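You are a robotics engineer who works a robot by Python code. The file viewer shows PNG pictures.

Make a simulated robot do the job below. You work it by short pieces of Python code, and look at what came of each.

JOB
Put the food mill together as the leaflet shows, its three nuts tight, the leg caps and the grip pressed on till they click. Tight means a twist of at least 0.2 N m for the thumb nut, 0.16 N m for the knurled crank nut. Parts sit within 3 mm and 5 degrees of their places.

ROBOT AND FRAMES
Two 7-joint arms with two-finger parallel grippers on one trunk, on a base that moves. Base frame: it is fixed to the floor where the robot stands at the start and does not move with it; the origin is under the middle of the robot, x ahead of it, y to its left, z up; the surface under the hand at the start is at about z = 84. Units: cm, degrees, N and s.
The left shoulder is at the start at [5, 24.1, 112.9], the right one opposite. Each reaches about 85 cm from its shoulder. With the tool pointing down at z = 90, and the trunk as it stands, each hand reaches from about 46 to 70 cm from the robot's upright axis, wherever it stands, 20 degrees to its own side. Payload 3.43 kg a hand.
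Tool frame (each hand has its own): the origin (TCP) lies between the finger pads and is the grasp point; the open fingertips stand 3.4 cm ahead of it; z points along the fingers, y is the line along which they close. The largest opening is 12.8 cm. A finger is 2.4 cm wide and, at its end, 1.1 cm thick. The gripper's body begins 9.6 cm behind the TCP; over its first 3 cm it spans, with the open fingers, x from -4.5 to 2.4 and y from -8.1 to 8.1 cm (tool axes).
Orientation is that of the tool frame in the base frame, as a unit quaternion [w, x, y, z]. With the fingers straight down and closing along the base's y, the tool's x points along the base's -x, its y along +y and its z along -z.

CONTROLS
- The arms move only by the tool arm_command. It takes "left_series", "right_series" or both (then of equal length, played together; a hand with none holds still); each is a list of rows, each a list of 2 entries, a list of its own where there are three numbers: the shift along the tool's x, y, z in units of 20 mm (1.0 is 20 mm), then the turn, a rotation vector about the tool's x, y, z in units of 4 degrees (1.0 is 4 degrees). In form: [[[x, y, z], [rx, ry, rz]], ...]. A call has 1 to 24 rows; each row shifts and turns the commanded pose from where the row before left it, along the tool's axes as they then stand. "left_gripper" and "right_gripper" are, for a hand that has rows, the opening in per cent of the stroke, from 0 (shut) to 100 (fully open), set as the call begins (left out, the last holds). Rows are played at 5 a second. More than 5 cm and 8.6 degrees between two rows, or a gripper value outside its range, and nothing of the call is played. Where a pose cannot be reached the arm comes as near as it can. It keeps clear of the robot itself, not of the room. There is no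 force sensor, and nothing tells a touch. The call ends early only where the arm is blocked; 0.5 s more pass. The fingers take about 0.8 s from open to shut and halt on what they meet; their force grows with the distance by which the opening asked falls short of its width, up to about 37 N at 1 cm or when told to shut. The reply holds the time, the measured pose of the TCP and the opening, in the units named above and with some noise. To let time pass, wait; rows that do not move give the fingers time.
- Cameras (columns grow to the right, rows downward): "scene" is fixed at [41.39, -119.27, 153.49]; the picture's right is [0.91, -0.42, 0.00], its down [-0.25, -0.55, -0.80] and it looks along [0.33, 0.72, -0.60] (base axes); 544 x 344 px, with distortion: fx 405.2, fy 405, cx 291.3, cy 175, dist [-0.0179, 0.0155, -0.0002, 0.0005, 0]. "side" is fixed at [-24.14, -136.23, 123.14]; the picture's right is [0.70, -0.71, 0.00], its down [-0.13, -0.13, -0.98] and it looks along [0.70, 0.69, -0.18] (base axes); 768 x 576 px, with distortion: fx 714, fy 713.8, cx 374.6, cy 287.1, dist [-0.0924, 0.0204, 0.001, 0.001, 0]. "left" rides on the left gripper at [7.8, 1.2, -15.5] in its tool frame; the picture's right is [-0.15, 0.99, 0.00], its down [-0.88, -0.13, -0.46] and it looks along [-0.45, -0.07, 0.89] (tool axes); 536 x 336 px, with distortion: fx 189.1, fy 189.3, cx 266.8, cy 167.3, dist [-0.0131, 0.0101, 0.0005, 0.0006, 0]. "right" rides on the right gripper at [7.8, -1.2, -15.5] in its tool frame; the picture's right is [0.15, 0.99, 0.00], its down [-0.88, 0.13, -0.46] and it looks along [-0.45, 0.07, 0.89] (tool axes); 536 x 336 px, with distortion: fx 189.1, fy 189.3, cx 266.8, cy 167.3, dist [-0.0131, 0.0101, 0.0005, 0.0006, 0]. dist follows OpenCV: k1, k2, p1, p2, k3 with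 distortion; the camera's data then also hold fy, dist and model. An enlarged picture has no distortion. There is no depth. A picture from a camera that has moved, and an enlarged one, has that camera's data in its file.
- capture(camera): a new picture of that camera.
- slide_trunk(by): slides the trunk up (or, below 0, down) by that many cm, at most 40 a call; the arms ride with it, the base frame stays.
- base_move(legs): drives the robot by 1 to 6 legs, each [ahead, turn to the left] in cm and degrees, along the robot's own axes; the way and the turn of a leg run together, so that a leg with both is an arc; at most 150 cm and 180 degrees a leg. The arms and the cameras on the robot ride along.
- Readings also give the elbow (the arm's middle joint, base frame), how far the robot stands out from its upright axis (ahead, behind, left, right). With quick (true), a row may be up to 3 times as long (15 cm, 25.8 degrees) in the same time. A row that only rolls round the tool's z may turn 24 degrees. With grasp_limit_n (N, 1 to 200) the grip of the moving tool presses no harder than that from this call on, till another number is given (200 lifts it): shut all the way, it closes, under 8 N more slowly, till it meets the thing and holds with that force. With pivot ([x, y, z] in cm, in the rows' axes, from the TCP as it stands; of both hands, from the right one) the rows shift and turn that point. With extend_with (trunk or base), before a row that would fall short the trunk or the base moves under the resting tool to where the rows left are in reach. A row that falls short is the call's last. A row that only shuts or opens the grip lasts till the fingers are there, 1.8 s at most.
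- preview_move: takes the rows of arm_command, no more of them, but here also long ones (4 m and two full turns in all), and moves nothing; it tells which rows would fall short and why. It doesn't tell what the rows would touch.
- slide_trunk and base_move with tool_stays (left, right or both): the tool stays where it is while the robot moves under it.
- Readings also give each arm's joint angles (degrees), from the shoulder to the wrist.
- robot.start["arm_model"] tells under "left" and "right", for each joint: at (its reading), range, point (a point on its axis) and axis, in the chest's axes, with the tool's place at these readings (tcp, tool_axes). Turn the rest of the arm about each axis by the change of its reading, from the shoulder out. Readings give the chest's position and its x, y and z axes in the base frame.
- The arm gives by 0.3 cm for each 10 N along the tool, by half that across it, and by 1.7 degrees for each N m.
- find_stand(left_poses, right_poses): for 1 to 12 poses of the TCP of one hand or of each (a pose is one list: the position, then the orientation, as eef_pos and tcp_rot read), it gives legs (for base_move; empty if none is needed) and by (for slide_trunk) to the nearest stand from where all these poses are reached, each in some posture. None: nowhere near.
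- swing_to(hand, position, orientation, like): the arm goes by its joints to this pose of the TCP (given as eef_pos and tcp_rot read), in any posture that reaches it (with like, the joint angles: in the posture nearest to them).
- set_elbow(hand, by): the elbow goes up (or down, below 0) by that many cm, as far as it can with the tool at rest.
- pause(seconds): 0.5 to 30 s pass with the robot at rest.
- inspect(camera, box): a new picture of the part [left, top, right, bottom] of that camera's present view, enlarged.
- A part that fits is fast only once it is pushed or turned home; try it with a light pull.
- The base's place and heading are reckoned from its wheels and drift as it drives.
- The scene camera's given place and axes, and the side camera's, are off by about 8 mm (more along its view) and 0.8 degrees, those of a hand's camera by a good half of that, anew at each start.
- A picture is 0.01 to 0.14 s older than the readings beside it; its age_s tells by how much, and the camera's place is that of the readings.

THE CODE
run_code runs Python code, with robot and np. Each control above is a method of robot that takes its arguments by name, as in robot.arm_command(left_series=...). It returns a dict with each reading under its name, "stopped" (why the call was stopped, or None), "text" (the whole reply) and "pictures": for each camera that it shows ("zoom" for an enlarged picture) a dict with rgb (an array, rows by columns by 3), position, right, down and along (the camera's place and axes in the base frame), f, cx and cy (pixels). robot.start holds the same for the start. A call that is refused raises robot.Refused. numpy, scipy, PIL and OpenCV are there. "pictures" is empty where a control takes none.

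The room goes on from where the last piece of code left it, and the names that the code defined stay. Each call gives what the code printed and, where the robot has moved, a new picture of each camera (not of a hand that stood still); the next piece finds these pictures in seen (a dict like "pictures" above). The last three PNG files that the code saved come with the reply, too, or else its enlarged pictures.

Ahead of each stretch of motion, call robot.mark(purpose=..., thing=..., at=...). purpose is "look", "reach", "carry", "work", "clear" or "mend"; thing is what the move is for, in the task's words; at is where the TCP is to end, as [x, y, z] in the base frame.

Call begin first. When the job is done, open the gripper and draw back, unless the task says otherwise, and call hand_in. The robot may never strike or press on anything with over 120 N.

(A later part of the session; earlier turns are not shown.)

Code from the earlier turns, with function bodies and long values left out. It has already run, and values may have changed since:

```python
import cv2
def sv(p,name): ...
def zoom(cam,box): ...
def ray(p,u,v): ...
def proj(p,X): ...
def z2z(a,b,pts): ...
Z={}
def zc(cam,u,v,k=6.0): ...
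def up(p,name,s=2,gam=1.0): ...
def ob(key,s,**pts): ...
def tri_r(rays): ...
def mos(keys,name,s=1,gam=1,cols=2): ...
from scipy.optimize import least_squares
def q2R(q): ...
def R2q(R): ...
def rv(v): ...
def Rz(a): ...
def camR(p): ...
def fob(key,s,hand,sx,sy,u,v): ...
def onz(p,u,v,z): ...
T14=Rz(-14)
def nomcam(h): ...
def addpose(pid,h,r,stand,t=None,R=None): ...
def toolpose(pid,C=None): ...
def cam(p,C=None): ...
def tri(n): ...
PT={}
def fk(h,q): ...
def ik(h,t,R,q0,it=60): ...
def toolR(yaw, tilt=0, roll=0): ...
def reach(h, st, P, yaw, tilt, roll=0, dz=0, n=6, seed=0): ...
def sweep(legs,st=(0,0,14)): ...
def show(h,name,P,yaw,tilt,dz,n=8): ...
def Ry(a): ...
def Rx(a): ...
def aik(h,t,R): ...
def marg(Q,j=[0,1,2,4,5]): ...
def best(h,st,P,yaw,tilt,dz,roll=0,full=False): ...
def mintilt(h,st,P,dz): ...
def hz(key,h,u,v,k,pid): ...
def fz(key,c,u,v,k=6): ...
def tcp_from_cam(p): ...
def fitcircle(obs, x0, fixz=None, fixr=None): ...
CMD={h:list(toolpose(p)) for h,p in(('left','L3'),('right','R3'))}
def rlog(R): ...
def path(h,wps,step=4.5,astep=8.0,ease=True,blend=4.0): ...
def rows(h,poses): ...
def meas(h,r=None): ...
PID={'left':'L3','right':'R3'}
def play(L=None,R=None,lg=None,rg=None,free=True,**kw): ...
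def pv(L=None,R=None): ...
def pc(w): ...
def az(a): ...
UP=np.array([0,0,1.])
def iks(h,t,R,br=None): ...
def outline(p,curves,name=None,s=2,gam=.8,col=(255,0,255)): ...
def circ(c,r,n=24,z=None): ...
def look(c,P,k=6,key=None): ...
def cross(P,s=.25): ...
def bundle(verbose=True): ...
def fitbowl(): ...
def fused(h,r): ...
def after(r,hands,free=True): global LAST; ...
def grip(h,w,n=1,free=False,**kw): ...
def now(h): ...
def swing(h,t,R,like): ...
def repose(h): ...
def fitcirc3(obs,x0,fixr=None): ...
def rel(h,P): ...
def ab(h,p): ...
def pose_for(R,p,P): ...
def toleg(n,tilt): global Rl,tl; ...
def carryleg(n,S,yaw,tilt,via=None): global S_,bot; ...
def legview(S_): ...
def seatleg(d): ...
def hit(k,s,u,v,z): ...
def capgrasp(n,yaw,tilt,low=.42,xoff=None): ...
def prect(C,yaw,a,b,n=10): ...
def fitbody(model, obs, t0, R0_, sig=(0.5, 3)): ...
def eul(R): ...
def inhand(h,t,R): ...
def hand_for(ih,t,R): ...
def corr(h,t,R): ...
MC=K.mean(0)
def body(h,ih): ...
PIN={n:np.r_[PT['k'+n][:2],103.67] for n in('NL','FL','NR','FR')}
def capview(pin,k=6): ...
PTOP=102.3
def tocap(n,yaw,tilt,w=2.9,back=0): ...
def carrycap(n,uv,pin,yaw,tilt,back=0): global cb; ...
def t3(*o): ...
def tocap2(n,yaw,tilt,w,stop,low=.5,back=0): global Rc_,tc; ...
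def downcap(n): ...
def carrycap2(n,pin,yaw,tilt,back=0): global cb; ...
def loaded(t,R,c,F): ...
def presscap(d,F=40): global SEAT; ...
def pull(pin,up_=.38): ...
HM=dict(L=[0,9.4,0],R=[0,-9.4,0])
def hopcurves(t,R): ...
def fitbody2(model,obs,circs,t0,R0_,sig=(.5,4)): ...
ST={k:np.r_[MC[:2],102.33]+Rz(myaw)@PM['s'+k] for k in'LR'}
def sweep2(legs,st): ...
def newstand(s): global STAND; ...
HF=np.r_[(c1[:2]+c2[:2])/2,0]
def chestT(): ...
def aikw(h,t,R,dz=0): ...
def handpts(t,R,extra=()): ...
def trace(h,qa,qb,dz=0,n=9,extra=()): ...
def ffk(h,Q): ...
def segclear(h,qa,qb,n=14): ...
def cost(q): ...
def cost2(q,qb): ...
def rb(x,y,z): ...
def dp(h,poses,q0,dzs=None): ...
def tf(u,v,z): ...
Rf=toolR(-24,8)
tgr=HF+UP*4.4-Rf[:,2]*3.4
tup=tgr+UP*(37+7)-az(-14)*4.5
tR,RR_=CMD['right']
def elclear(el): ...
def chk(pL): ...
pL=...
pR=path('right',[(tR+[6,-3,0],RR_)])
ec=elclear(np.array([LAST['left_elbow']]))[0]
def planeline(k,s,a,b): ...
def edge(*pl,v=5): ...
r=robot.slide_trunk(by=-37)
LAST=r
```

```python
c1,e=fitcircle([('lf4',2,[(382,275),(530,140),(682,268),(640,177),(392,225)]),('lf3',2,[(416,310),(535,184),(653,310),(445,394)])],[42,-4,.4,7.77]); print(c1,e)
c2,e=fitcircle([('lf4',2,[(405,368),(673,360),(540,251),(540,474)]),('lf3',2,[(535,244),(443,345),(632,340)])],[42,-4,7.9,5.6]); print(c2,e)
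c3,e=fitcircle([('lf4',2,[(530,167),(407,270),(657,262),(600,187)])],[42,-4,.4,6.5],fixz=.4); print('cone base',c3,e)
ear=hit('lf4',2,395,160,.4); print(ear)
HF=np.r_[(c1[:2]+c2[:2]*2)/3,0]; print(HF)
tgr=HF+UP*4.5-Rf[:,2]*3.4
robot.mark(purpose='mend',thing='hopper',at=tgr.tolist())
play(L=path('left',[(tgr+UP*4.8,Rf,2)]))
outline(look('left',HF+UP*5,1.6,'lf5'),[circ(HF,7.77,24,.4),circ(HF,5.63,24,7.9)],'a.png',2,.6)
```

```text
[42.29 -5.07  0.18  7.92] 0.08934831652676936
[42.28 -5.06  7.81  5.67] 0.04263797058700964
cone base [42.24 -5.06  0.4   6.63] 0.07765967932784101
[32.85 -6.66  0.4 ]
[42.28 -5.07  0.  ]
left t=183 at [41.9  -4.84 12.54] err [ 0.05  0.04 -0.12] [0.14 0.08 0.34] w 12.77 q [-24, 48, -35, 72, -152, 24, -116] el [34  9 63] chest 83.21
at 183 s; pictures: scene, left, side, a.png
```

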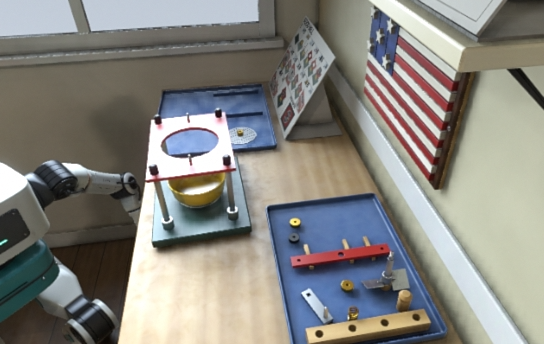

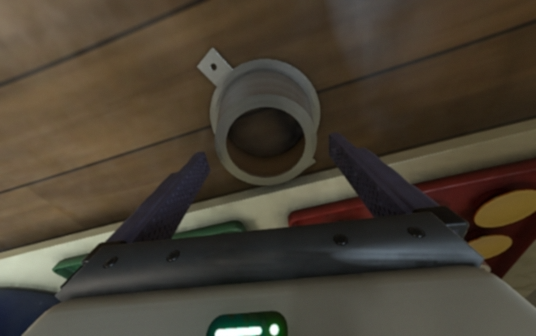

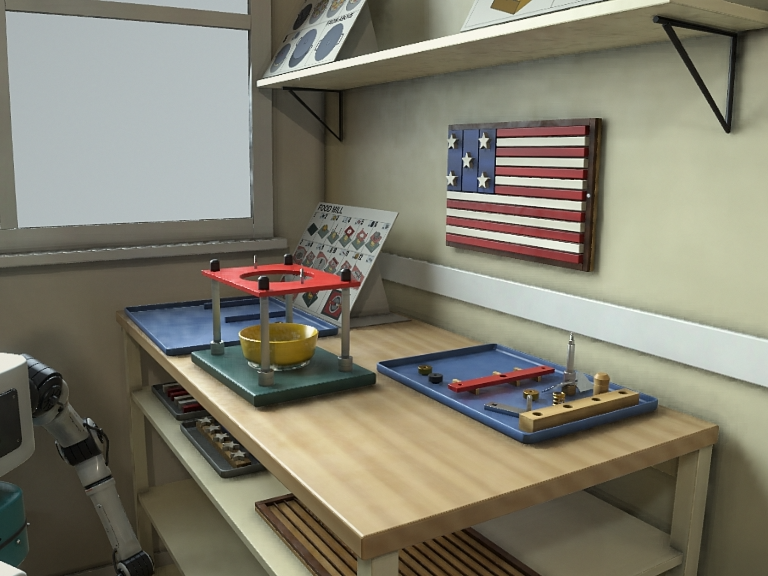

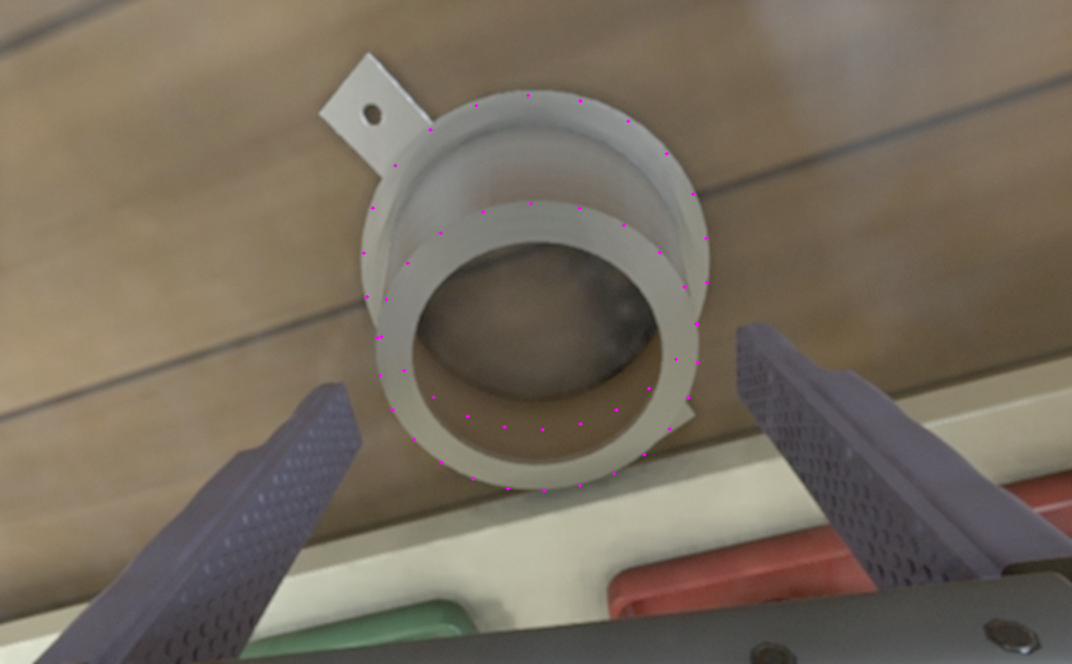

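```python
t,R=corr('left',tgr-UP*.05,Rf)
play(L=path('left',[(t,CMD['left'][1],1.3)]))
grip('left',0)
ey=np.degrees(np.arctan2(*(HF-ear)[[1,0]])); print('ear dir',ey)
ihH=inhand('left',HF,Rz(ey-90)@Ry(180))
t,R=CMD['left']
play(L=path('left',[(t+UP*2,R,.8),(t+UP*3.5-az(-14)*6.5,R,1.6)],blend=1))
def hopcurves(t,R): return [t+circ([0,0,0],r_,24,z)@R.T for r_,z in((7.85,-.4),(5.66,-7.85))]+[t+circ(HM[k],.38,8,-.4)@R.T for k in HM]
tH,RH=body('left',ihH)
outline(look('left',tH+UP*5,1.4,'lf6'),hopcurves(tH,RH),'a.png',2,.6)
```

```text
left t=184 at [41.96 -4.97  7.8 ] err [ 0.14 -0.07 -0.09] [-0.04 -0.    0.17] w 12.77 q [-14, 41, -43, 54, -145, 17, -124] el [33  5 59] chest 83.21 
left t=186 at [41.86 -4.94  7.78] err [-0.02 -0.02 -0.08] [-0.01  0.04  0.12] w 11.92 q [-14, 41, -43, 54, -145, 17, -124] el [33  5 59] chest 83.21 
ear dir 9.587439428680941
left t=188 at [35.6  -3.42 11.4 ] err [ 0.03 -0.07  0.05] [-0.15  0.06  0.17] w 0.0 q [-34, 37, -21, 75, -163, 26, -120] el [27 11 61] chest 83.18
at 188 s; pictures: scene, left, side, a.png
```

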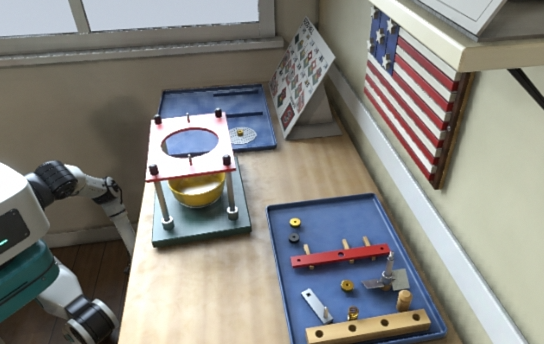

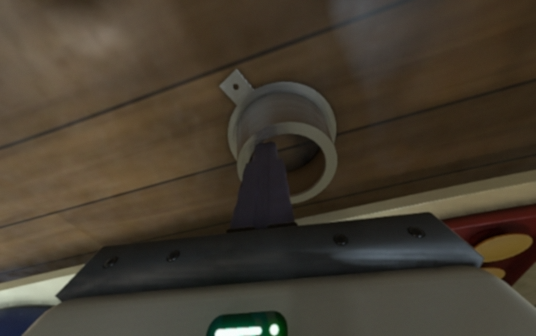

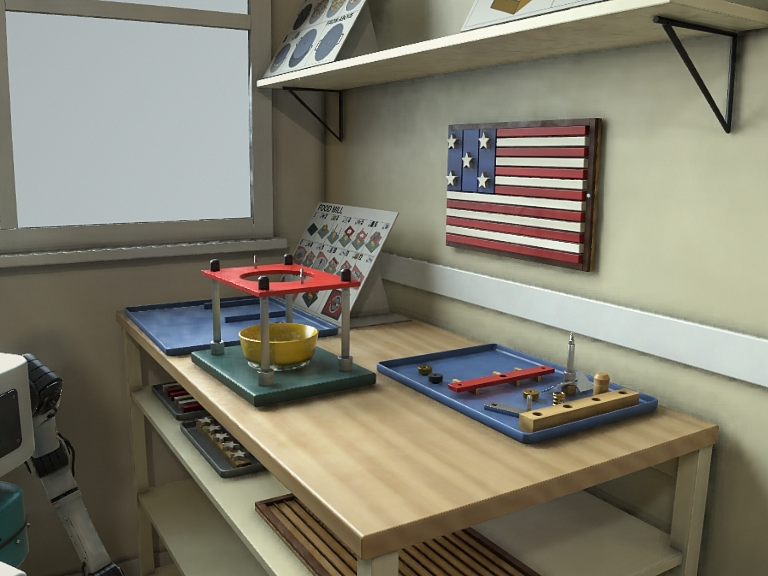

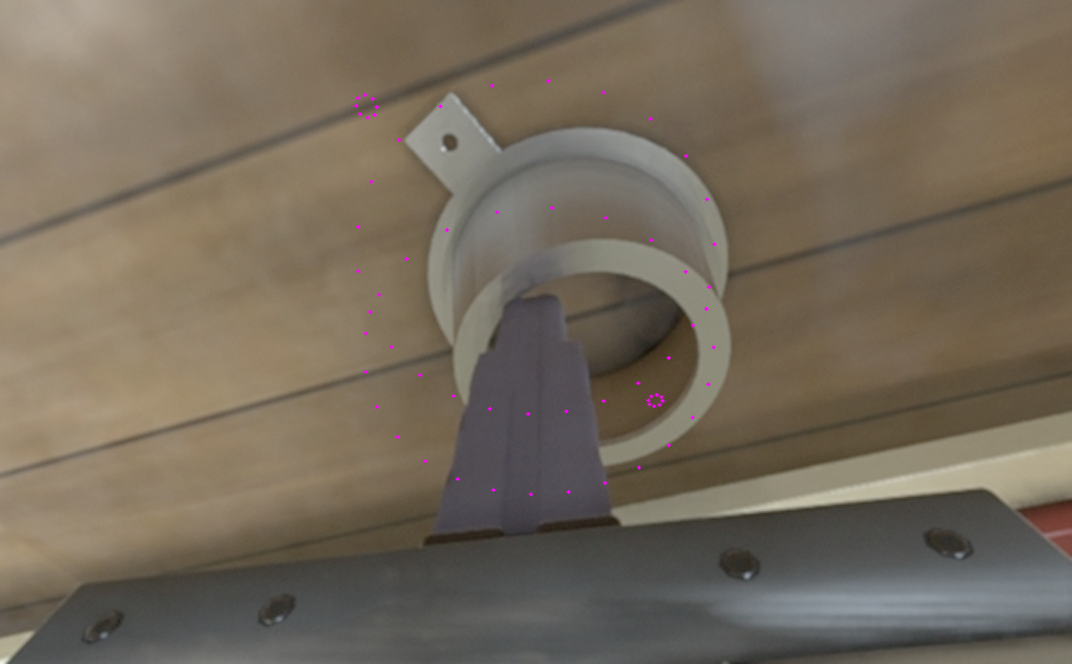

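```python
c1,e=fitcircle([('lf6',2,[(428,270),(590,127),(729,255),(680,157)])],[37,-3,.3,7.9],fixz=.3); print(c1,e)
c2,e=fitcircle([('lf6',2,[(453,365),(600,239),(731,345),(690,430),(500,279)])],[37,-3,7.85,5.6],fixz=7.85); print(c2,e)
c3,e=fitcircle([('lf5',2,[(413,358),(540,242),(662,352),(540,464)])],[42,-5,7.85,4.5],fixz=7.85); print('ledge',c3,e)
ear=hit('lf6',2,449,142,.4); HF=np.r_[(c1[:2]+c2[:2]*2)/3,0]; ey=np.degrees(np.arctan2(*(HF-ear)[[1,0]])); print(HF,HF@T14,ear,ey)
print('lowest shelf',edge(planeline('lf5',2,(250,577),(1072,380)),planeline('lf3',2,(0,617),(1072,276))))
def pinchF(phi,s,tilt=0,depth=3.6):
    # wall point at azimuth phi; s=+1: tool y points outward
    yaw=phi-90*s; R=toolR(yaw,tilt,-7.4*s)
    mid=HF+UP*7.85+az(phi)*4.97
    return mid+R[:,2]*(depth-3.4),R
qc=np.array(LAST['left_joint angles'])
for phi in range(-180,180,30):
  for s in(1,-1):
    if not -110<((phi-90*s+180)%360-180)<60: continue
    t,R=pinchF(phi,s); o=[]
    for tt in(t,t+UP*5):
        Q,el=aikw('left',tt,R); ok=(Q[:,5]>0)&(Q[:,4]<0)&(Q[:,1]<80)&((el@T14)[:,0]<38)&(Q[:,1]>10)&(Q[:,2]<20)&(Q[:,2]>-90)
        m=marg(Q[ok],list(range(7))); o.append((round(m.max()),Q[ok][m.argmax()].round().astype(int).tolist()) if ok.any() else None)
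    hp=handpts(t,R); c,A=chestT(); print(phi,s,'yaw',(phi-90*s+180)%360-180,o,'max u %.0f'%(hp@T14)[:,0].max(),'min robot y %.0f'%((hp-c)@A)[:,1].min())
```

```text
[39.17 -2.84  0.3   7.89] 0.02437115018095936
[39.26 -2.92  7.85  5.67] 0.09193670818630226
ledge [42.22 -5.04  7.85  4.38] 0.001980983836046566
[39.23 -2.89  0.  ] [38.77  6.68  0.  ] [29.75 -4.16  0.4 ] 7.627008427555337
lowest shelf [47.59  5.    9.04]
-180 -1 yaw -90 [(38, [-22, 34, -23, 56, -124, 32, 134]), (31, [-34, 35, -9, 74, -133, 42, 139])] max u 45 min robot y 33
-150 -1 yaw -60 [(26, [-23, 18, 9, 56, -138, 43, 144]), (23, [-6, 57, -71, 74, -130, 15, -149])] max u 45 min robot y 32
-120 -1 yaw -30 [(37, [4, 47, -85, 55, -108, 5, -135]), (35, [-17, 53, -49, 73, -129, 20, -133])] max u 44 min robot y 33
-90 -1 yaw 0 [(50, [-7, 44, -59, 54, -114, 12, -118]), (33, [-26, 44, -25, 72, -131, 27, -119])] max u 46 min robot y 35
-60 -1 yaw 30 [(41, [-10, 42, -47, 52, -123, 15, -89]), (28, [-27, 41, -19, 71, -136, 28, -89])] max u 50 min robot y 35
0 1 yaw -90 [(27, [-17, 36, -25, 49, -137, 23, 144]), (19, [-29, 40, -14, 69, -145, 32, 152])] max u 52 min robot y 39
30 1 yaw -60 [(25, [-2, 47, -71, 49, -138, 14, -147]), (18, [-18, 54, -47, 68, -146, 25, -149])] max u 50 min robot y 40
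60 1 yaw -30 [(33, [-6, 46, -64, 50, -131, 18, -128]), (22, [-23, 52, -40, 69, -142, 29, -128])] max u 46 min robot y 40
90 1 yaw 0 [(40, [-2, 48, -77, 51, -124, 16, -96]), (27, [-21, 54, -46, 70, -137, 29, -97])] max u 44 min robot y 38
120 1 yaw 30 [(48, [1, 48, -84, 53, -116, 14, -69]), (32, [-18, 55, -53, 72, -132, 27, -67])] max u 45 min robot y 35
at 188 s; pictures: none, as the robot has not moved
```

```python
tgr,Rf=pinchF(90,1)
robot.mark(purpose='mend',thing='hopper',at=tgr.tolist())
t,R=CMD['left']
play(L=path('left',[(t+UP*2,R,1.5),(tgr-Rf[:,2]*5.8,Rf,2.5),(tgr,Rf,1.5)],blend=1.5),lg=pc(4.2))
grip('left',0)
ihH=inhand('left',HF,Rz(ey-90)@Ry(180))
t,R=CMD['left']
play(L=path('left',[(t+UP*1.5,R,.8),(t+UP*3.5-az(-14)*4,R,1.3)],blend=1))
tH,RH=body('left',ihH)
outline(look('left',tH+UP*5,1.4,'lf6'),hopcurves(tH,RH),'a.png',2,.6)
```

```text
left t=190 at [39.13  2.17  7.57] err [-0.11  0.06 -0.08] [ 0.12 -0.07 -0.07] w 4.16 q [-22, 35, -22, 52, -137, 32, -127] el [29  6 58] chest 83.04 
left t=191 at [39.1   2.19  7.59] err [-0.1   0.06 -0.02] [ 0.28  0.02 -0.15] w 1.34 q [-22, 35, -22, 52, -137, 32, -127] el [29  6 58] chest 83.04 
left t=193 at [35.26  3.19 11.11] err [-0.05  0.1  -0.01] [ 0.31  0.01 -0.06] w 1.34 q [-34, 37, -17, 70, -148, 36, -114] el [27 11 61] chest 83.14
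at 193 s; pictures: scene, left, side, a.png
```

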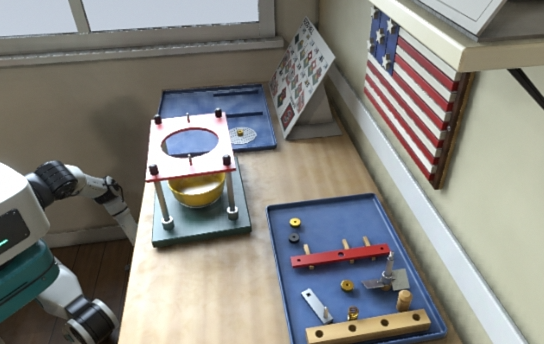

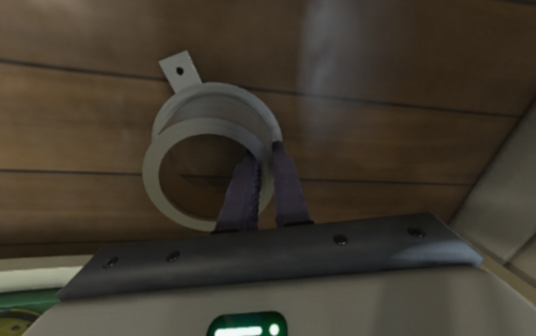

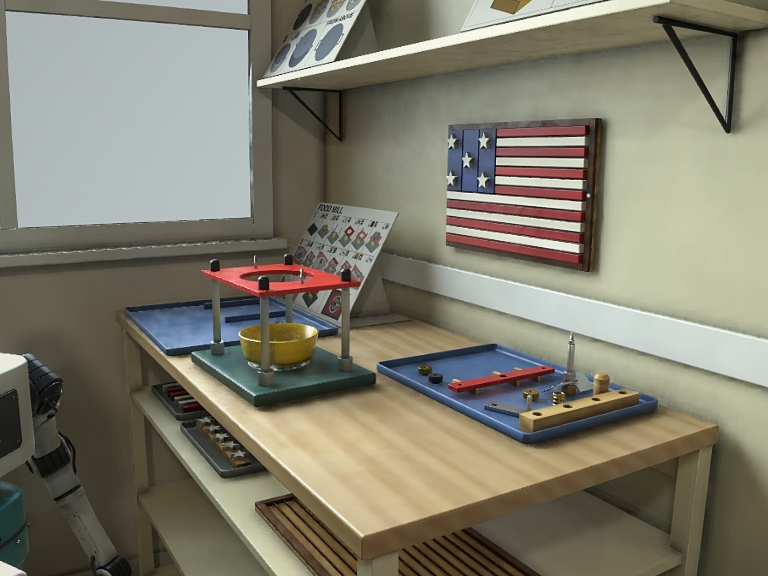

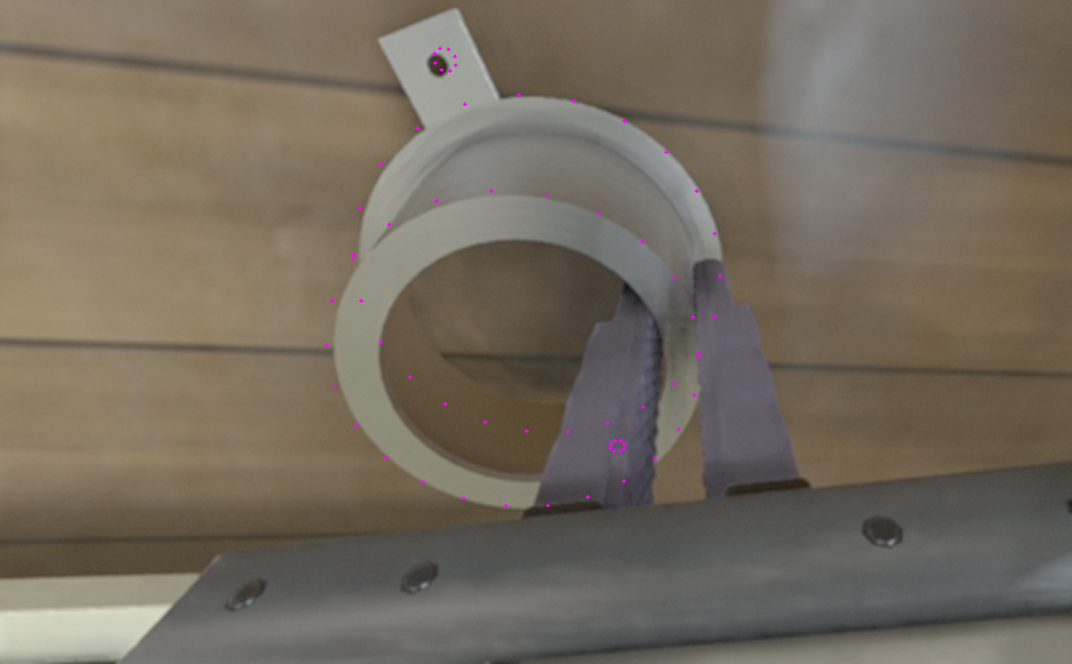

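```python
def shot(h,P,k): 
    return cv2.cvtColor(look(h,P,k)['rgb'],cv2.COLOR_RGB2GRAY)
box=[120,40,330,240]
a=zoom('left',box)['rgb']; r=robot.pause(seconds=2); LAST=r; b=zoom('left',box)['rgb']
d=np.abs(cv2.GaussianBlur(a,(5,5),0).astype(int)-cv2.GaussianBlur(b,(5,5),0)).max(2); print(r['left_gripper_width'],d.max(),(d>12).mean())
if (d>12).mean()<.005:
    robot.mark(purpose='mend',thing='hopper',at=(CMD['left'][0]+UP*37).tolist())
    r=robot.slide_trunk(by=37); LAST=r; newstand(3); print(r['stopped'],r['left_gripper_width'],now('left')[0],r['chest position'])
    c_=zoom('left',box)['rgb']; mos([a,c_],'a.png',1,.6)
else: mos([a,b],'a.png',1,.6)
```

```text
1.34 31 0.3407548102859198
at 195 s; pictures: scene, side, a.png
```

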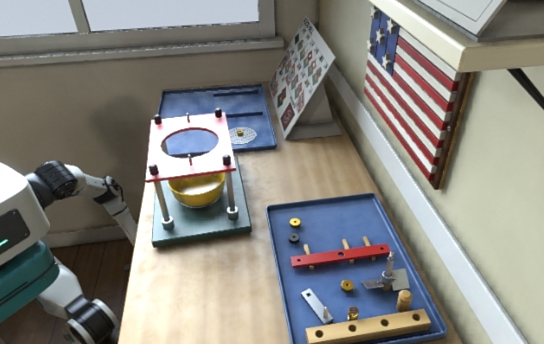

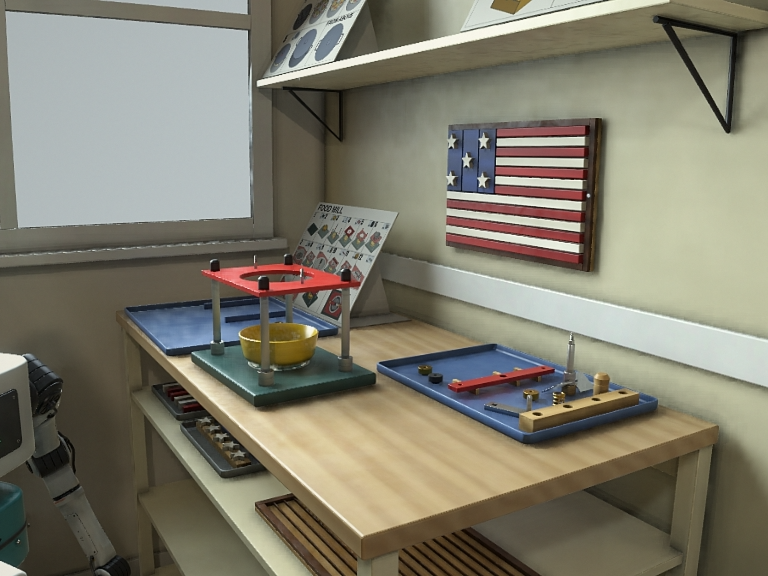

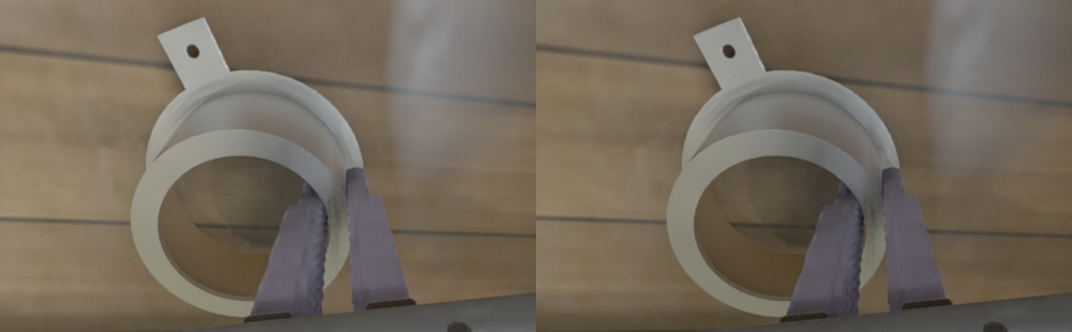

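```python
robot.mark(purpose='mend',thing='hopper',at=(CMD['left'][0]+UP*37).tolist())
r=robot.slide_trunk(by=37); LAST=r; newstand(3); print(r['stopped'],r['left_gripper_width'],now('left')[0]@T14,r['chest position'])
c_=zoom('left',box)['rgb']; mos([a,c_],'a.png',1,.6)
Rc0=toolR(0,0,-7.4); Rc1=toolR(-25,0,-7.4)
pL=path('left',[(tf(33.8,-8,50),Rc0),(tf(32,-30,55),Rc0),(tf(24,-50,72),Rc1),(tf(22,-54,100),Rc1),(tf(22,-40,118),toolR(-45,0,-7.4))],blend=7,step=3.6)
chk(pL)
c,A=chestT()
HOPP=np.array([[r_*np.cos(a),r_*np.sin(a),0] for r_,a in[(7.9,k*np.pi/4) for k in range(8)]]+[[x,y,0] for x in(-1.5,1.5) for y in(-10.9,10.9)])
for t,R in pL[::3]:
    hp=np.vstack([handpts(t,R),(HOPP@ihH[1].T+ihH[0])@R.T+t]); P=(hp-c)@A
    print((t@T14).round(),'max u %.1f'%(hp@T14)[:,0].max(),'robot clear %.1f'%np.hypot(np.maximum(P[:,0]-14,0),np.maximum(np.abs(P[:,1])-18,0)).min())
pv(L=pL)
```

```text
None 1.34 [33.47 11.7  48.05] [-4.69, -17.29, 120.15]
[33. 10. 48.] [   1.   55.  -88.   72. -156.   22.  -55.] [ 38.  13. 101.] clear 16.6 worst 15.9
[34.  3. 49.] [   4.   53.  -84.   78. -151.   33.  -61.] [ 38.  11. 100.] clear 15.6 worst 15.1
[34. -4. 50.] [  12.   49.  -87.   80. -147.   41.  -60.] [39.  8. 99.] clear 14.0 worst 14.0
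[ 33. -11.  51.] [  15.   43.  -82.   81. -145.   50.  -63.] [39.  5. 97.] clear 12.7 worst 11.9
[ 33. -18.  52.] [  22.   36.  -84.   80. -142.   57.  -62.] [39.  1. 96.] clear 11.6 worst 9.4
[ 32. -25.  54.] [  28.   29.  -85.   76. -139.   63.  -62.] [39. -4. 95.] clear 11.2 worst 9.0
[ 31. -31.  57.] [  33.   21.  -85.   73. -136.   69.  -63.] [38. -9. 95.] clear 11.5 worst 9.8
[ 29. -37.  61.] [  38.   15.  -84.   73. -135.   76.  -65.] [ 38. -13.  96.] clear 12.5 worst 10.2
[ 27. -42.  65.] [  42.    8.  -83.   71. -133.   82.  -70.] [ 37. -18.  97.] clear 14.1 worst 11.3
[ 25. -47.  69.] [  49.   -0.  -85.   67. -128.   86.  -73.] [ 35. -22. 100.] clear 15.6 worst 13.5
[ 24. -50.  75.] [  57.   -5.  -87.   66. -120.   90.  -74.] [ 35. -26. 104.] clear 15.8 worst 14.8
[ 23. -51.  82.] [  64.   -6.  -84.   70. -115.   96.  -71.] [ 36. -28. 107.] clear 15.1 worst 14.9
[ 23. -52.  89.] [  74.   -7.  -85.   72. -105.   99.  -68.] [ 37. -29. 112.] clear 16.0 worst 15.8
[ 22. -53.  96.] [ 84.  -9. -84.  71. -95. 101. -67.] [ 37. -30. 117.] clear 19.0 worst 17.6
[ 22. -51. 103.] [ 95.  -6. -85.  76. -83. 102. -66.] [ 38. -30. 123.] clear 22.7 worst 19.7
[ 22. -47. 108.] [103.  -1. -83.  86. -74. 104. -67.] [ 40. -27. 128.] clear 25.7 worst 22.8
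[ 22. -43. 114.] [116.   5. -85.  93. -62. 102. -71.] [ 40. -24. 134.] clear 31.1 worst 26.2
[ 22. -40. 118.] [122.   9. -84.  96. -55. 104. -75.] [ 41. -21. 137.] clear 34.0 worst 29.1
[ 22. -40. 118.] [122.   9. -84.  96. -55. 104. -75.] [ 41. -21. 137.] clear 34.0 worst 29.1
[33. 10. 48.] max u 45.6 robot clear 12.4
[34. -1. 49.] max u 45.8 robot clear 5.1
[ 33. -11.  51.] max u 45.6 robot clear 1.7
[ 33. -21.  53.] max u 44.8 robot clear 6.5
[ 31. -31.  57.] max u 43.2 robot clear 10.5
[ 28. -39.  63.] max u 39.7 robot clear 14.7
[ 25. -47.  69.] max u 35.8 robot clear 17.5
[ 24. -51.  79.] max u 33.7 robot clear 18.7
[ 23. -52.  89.] max u 32.9 robot clear 19.2
[ 22. -53.  99.] max u 32.2 robot clear 18.7
[ 22. -47. 108.] max u 31.3 robot clear 14.0
[ 22. -41. 117.] max u 30.3 robot clear 8.5
35 rows: every row is in reach
at 200 s; pictures: scene, right, left, side, a.png
```

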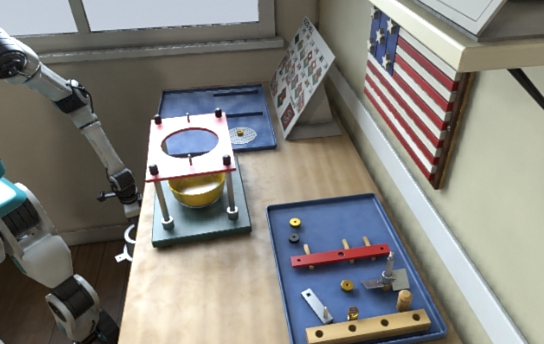

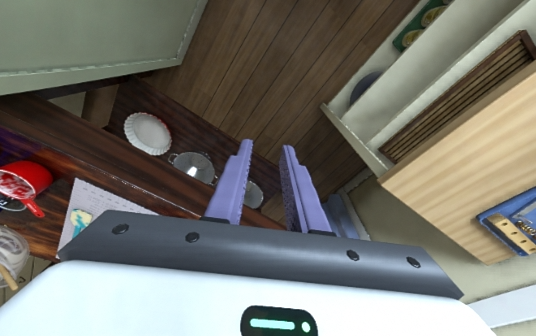

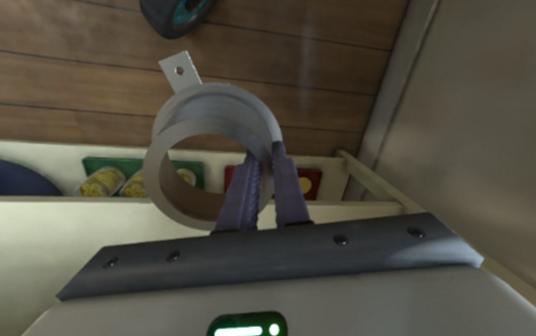

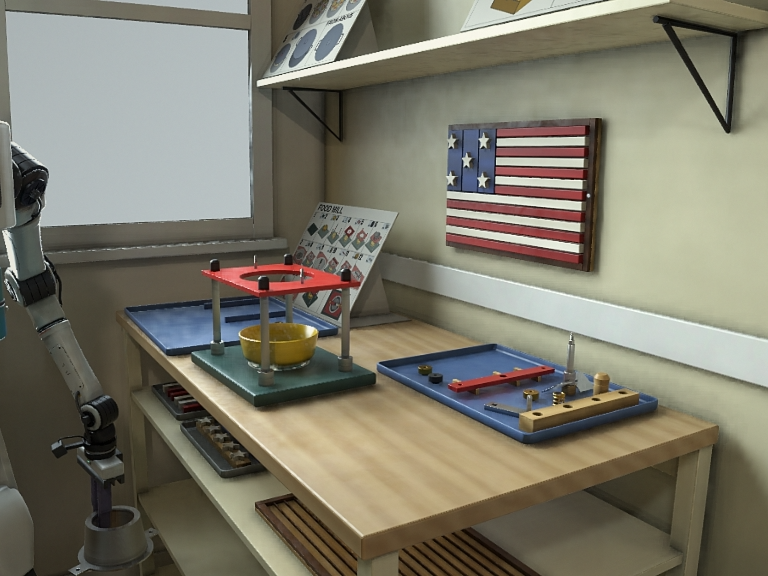

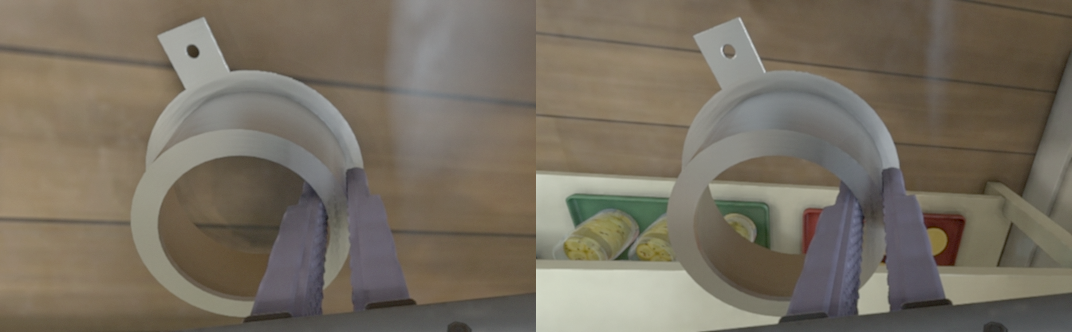

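```python
c,A=chestT()
Rh1=A@np.array([[-1,0,0],[0,0,-1],[0,-1,0.]]).T
Rh1=A@Rx(10)@A.T@Rh1
pL=path('left',[(tf(35.2,-8,50),Rc0),(tf(33.5,-30,55),Rc0),(tf(24,-50,72),Rc1),(tf(22,-52,98),toolR(-45,0,-7.4)),(rb(41,12,0),Rh1)],blend=7,step=3.6,astep=6.5)
print(Rh1[:,2]@A); chk(pL[-14:]); pv(L=pL)
```

```text
[ 0.   -0.98 -0.17]
[ 24. -51.  99.] [ 92.   4. -86.  89. -88.  92. -81.] [ 42. -26. 121.] clear 18.8 worst 13.4
[ 26. -49. 103.] [ 96.  18. -85. 102. -82.  81. -85.] [ 47. -20. 123.] clear 19.4 worst 9.8
[ 28. -47. 107.] [ 98.  32. -85. 110. -77.  70. -92.] [ 50. -13. 124.] clear 19.5 worst 6.8
[ 30. -45. 110.] [  97.   45.  -84.  115.  -68.   61. -104.] [ 51.  -6. 123.] clear 19.0 worst 4.9
[ 32. -43. 113.] [  94.   56.  -81.  116.  -56.   54. -120.] [ 51.  -0. 122.] clear 19.1 worst 3.8
[ 34. -41. 116.] [  97.   65.  -87.  115.  -36.   50. -142.] [ 50.   5. 122.] clear 21.7 worst 5.1
[ 37. -39. 119.] [  88.   70.  -79.  112.  -21.   52. -158.] [ 49.   7. 120.] clear 21.8 worst 6.8
[ 37. -38. 120.] [  88.   71.  -80.  111.  -17.   53. -162.] [ 49.   8. 120.] clear 22.2 worst 7.1
41 rows: every row is in reach
at 200 s; pictures: scene, side
```

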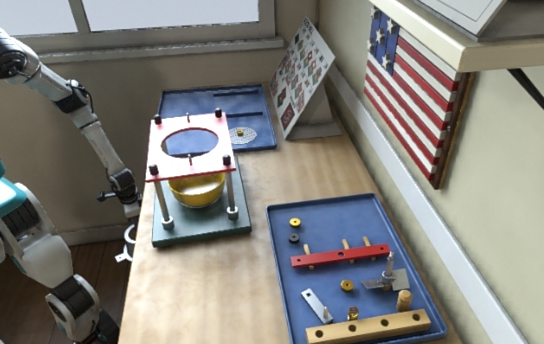

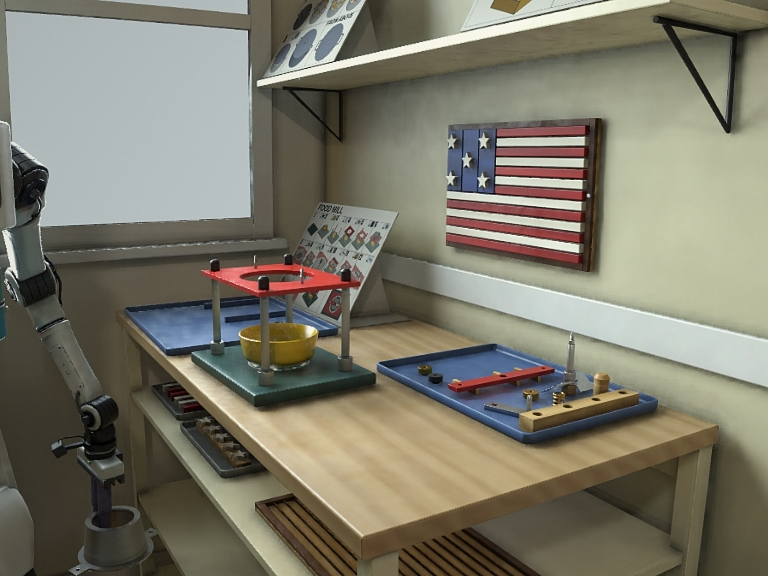

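```python
Rh1=A@Rx(22)@A.T@(A@np.array([[-1,0,0],[0,0,-1],[0,-1,0.]]).T)
pL=path('left',[(tf(35.2,-8,50),Rc0),(tf(33.5,-30,55),Rc0),(tf(24,-50,72),Rc1),(tf(22,-52,99),toolR(-45,0,-7.4)),(rb(42,4,-3),Rh1)],blend=7,step=3.6,astep=6.5)
robot.mark(purpose='mend',thing='hopper',at=pL[-1][0].tolist())
play(L=pL[:22])
if not LAST['stopped'] and LAST['left_gripper_width']>1.1: play(L=pL[22:])
c_=zoom('left',box)['rgb']; mos([a,c_],'a.png',1,.6)
```

```text
left t=205 at [ 10.77 -54.78  79.39] err [ 0.25 -0.05 -0.03] [-0.05  0.33  0.15] w 1.4 q [52, -6, -74, 71, -131, 101, -82] el [ 27 -33 102] chest 120.21 
left t=209 at [ 20.55 -51.27 117.22] err [ 0.06 -0.12  0.07] [-0.12 -0.01  0.24] w 1.4 q [58, 43, -36, 112, -66, 67, -122] el [ 47 -16 109] chest 120.19
at 209 s; pictures: scene, left, side, a.png
```

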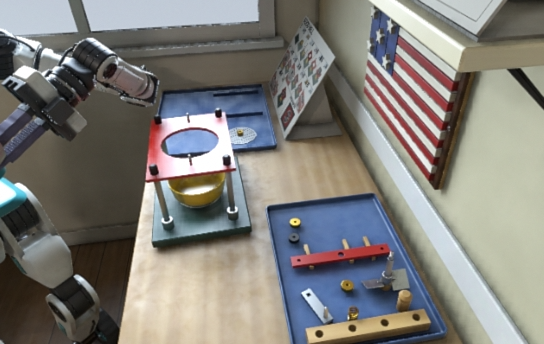

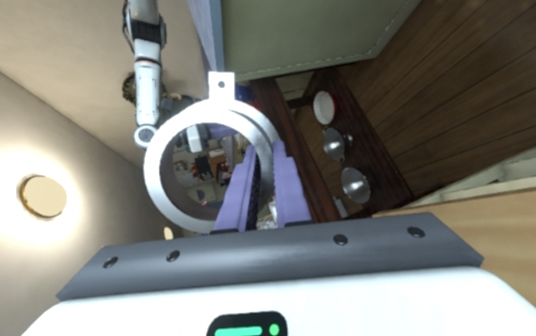

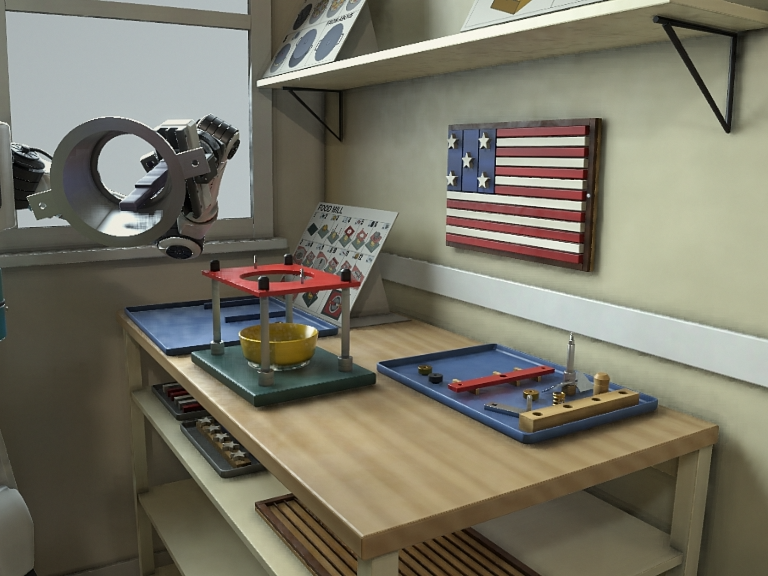

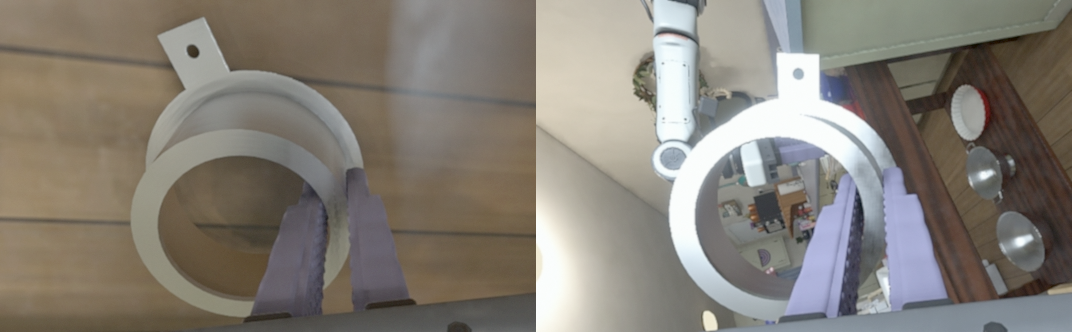

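```python
robot.mark(purpose='mend',thing='hopper',at=CMD['left'][0].tolist())
r=robot.set_elbow(hand='left',by=10); after(r,['left'])
cs=[circ(PIN[n],.84,10,PTOP+.05) for n in PIN]+[cross(ST[k],.05) for k in ST]+[circ(PT['k'+n],1.3,12) for n in PIN]+[circ(MC,7.16,24,91.98)]
outline(look('side',MC+UP*7,3.6,'dchk'),cs,'a.png',1.4)
tH,RH=body('left',ihH)
outline(look('side',tH,3.3,'dh'),hopcurves(tH,RH),'b.png',1.4)
outline(look('left',tH-RH[:,2]*5,1.5,'lh2'),hopcurves(tH,RH),'c.png',2)
```

```text
left t=210 at [ 20.46 -51.25 117.17] err [-0.05 -0.06 -0.  ] [ 0.03 -0.01  0.03] w 1.4 q [84, 56, -72, 112, -44, 49, -136] el [ 49 -13 119] chest 120.04
at 210 s; pictures: scene, side, a.png, b.png, c.png
```

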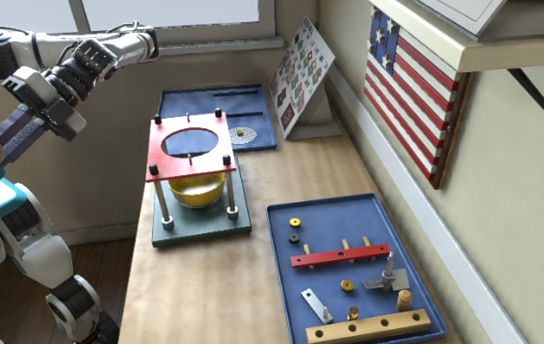

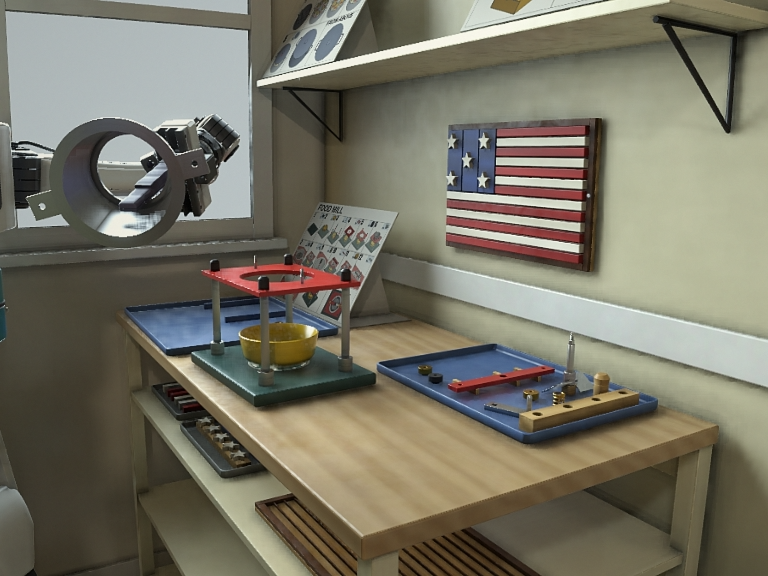

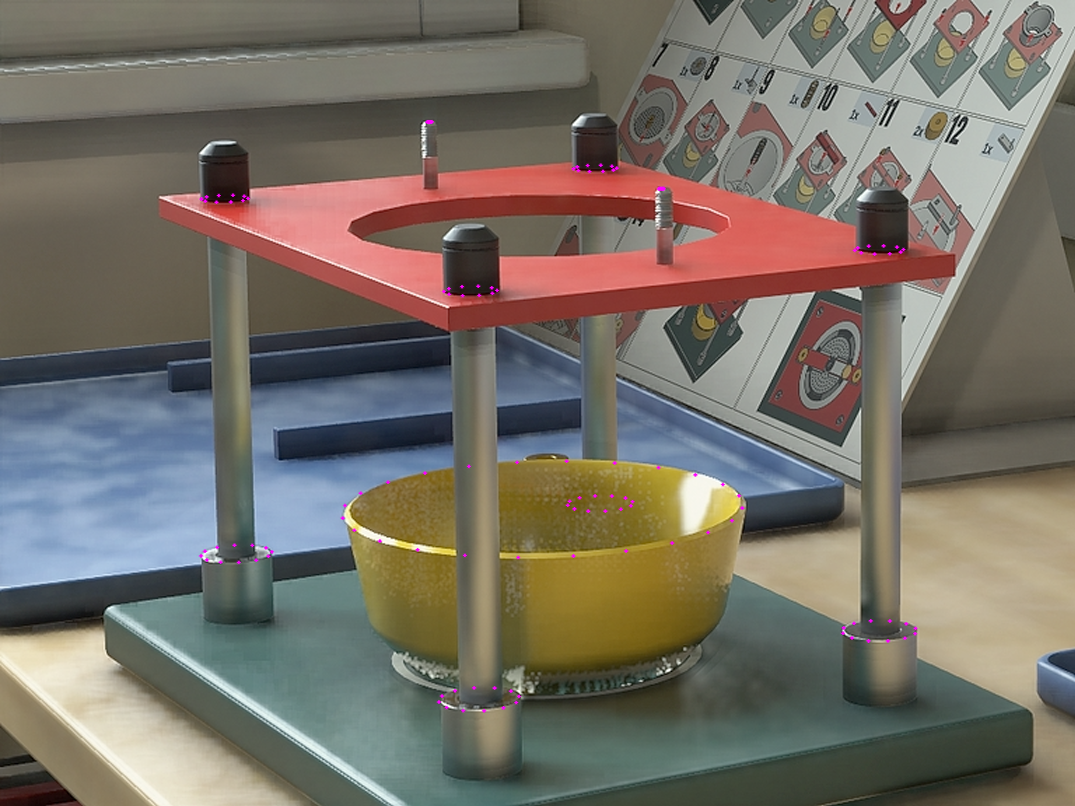

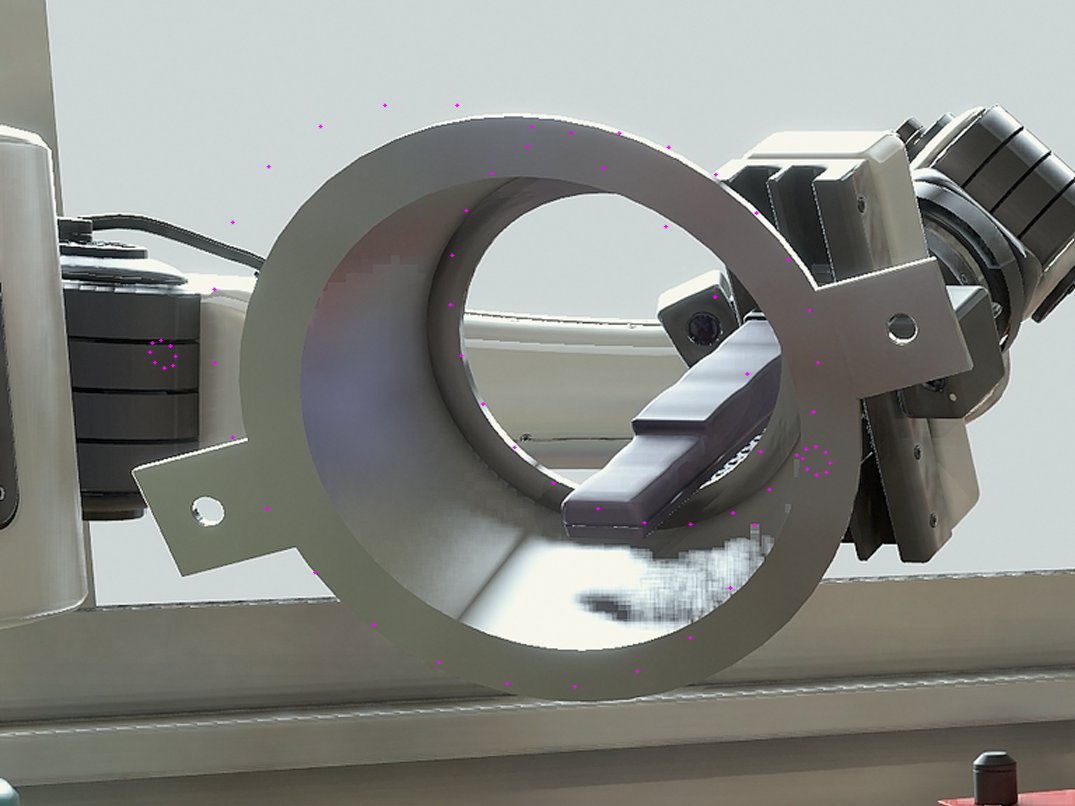

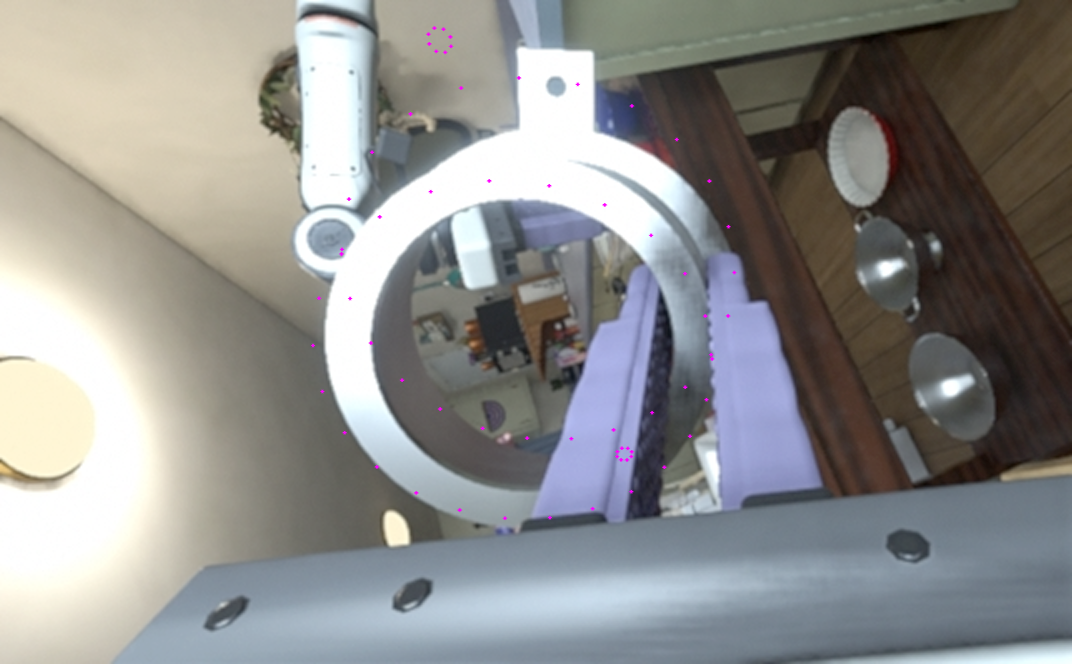

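```python
c,A=chestT(); st=np.r_[(c@T14)[:2],np.degrees(np.arctan2(A[1,0],A[0,0]))+14]; print(st)
f=lambda x:sweep2([[x[0],x[2]],[x[1],35],[0,19-st[2]-35-x[2]]],st)[0][:2]-[19.5,-30.2]
s=least_squares(lambda x:np.r_[f(x),.01*(x[1]-7)],[16,7,8]); legs=[[round(s.x[0],1),round(s.x[2],1)],[round(s.x[1],1),35],[0,round(19-st[2]-35-s.x[2],1)]]
legs=[[float(a),float(b)] for a,b in legs]; print(legs,sweep2(legs,st))
tH,RH=body('left',ihH); print('lowest',min(handpts(*now('left'))[:,2].min(),(HOPP@RH.T+tH)[:,2].min()),now('right')[0])
robot.mark(purpose='mend',thing='hopper',at=[53.4,-26.6,117])
r=robot.base_move(legs=legs); LAST=r; print(r['text']); newstand(4)
```

```text
[ -0.39 -18.11 -44.8 ]
[[16.8, 13.2], [7.0, 35.0], [0.0, 15.7]] (array([ 19.47, -30.16,  19.1 ]), np.float64(38.9), np.float64(9.4))
lowest 108.94485031178787 [-12.45 -77.51 111.  ]
time: 217.5
left_eef_pos: [53.91, -39.07, 117.08]
left_tcp_rot: [-0.057, 0.085, 0.825, -0.556]
left_gripper_width: 1.4
left_joint angles: [84.2, 56.1, -71.6, 112.0, -44.3, 49.1, -136.3]
left_elbow: [45.38, 8.46, 118.72]
right_eef_pos: [50.55, -81.25, 110.95]
right_tcp_rot: [0.041, 0.266, 0.963, -0.013]
right_gripper_width: 3.07
right_joint angles: [116.0, 62.1, -98.6, 92.7, 99.1, -100.7, 49.4]
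right_elbow: [20.83, -87.8, 126.92]
trunk travel left (down, up): [-37.1, 3.0]
robot x, y, heading: [11.79, -34.32, -11.7]
stands out: [51.4, 28.0, 55.6, 56.9]
chest position: [11.99, -34.22, 119.93]
chest axes: [[0.9785, -0.2065, -0.0002], [0.2065, 0.9785, 0.0], [0.0002, -0.0001, 1.0]]
stopped in leg 2: the robot was blocked (the scanner: something stands in the base's way); the commanded pose is now the measured one
at 217 s; pictures: scene, right, left, side
```

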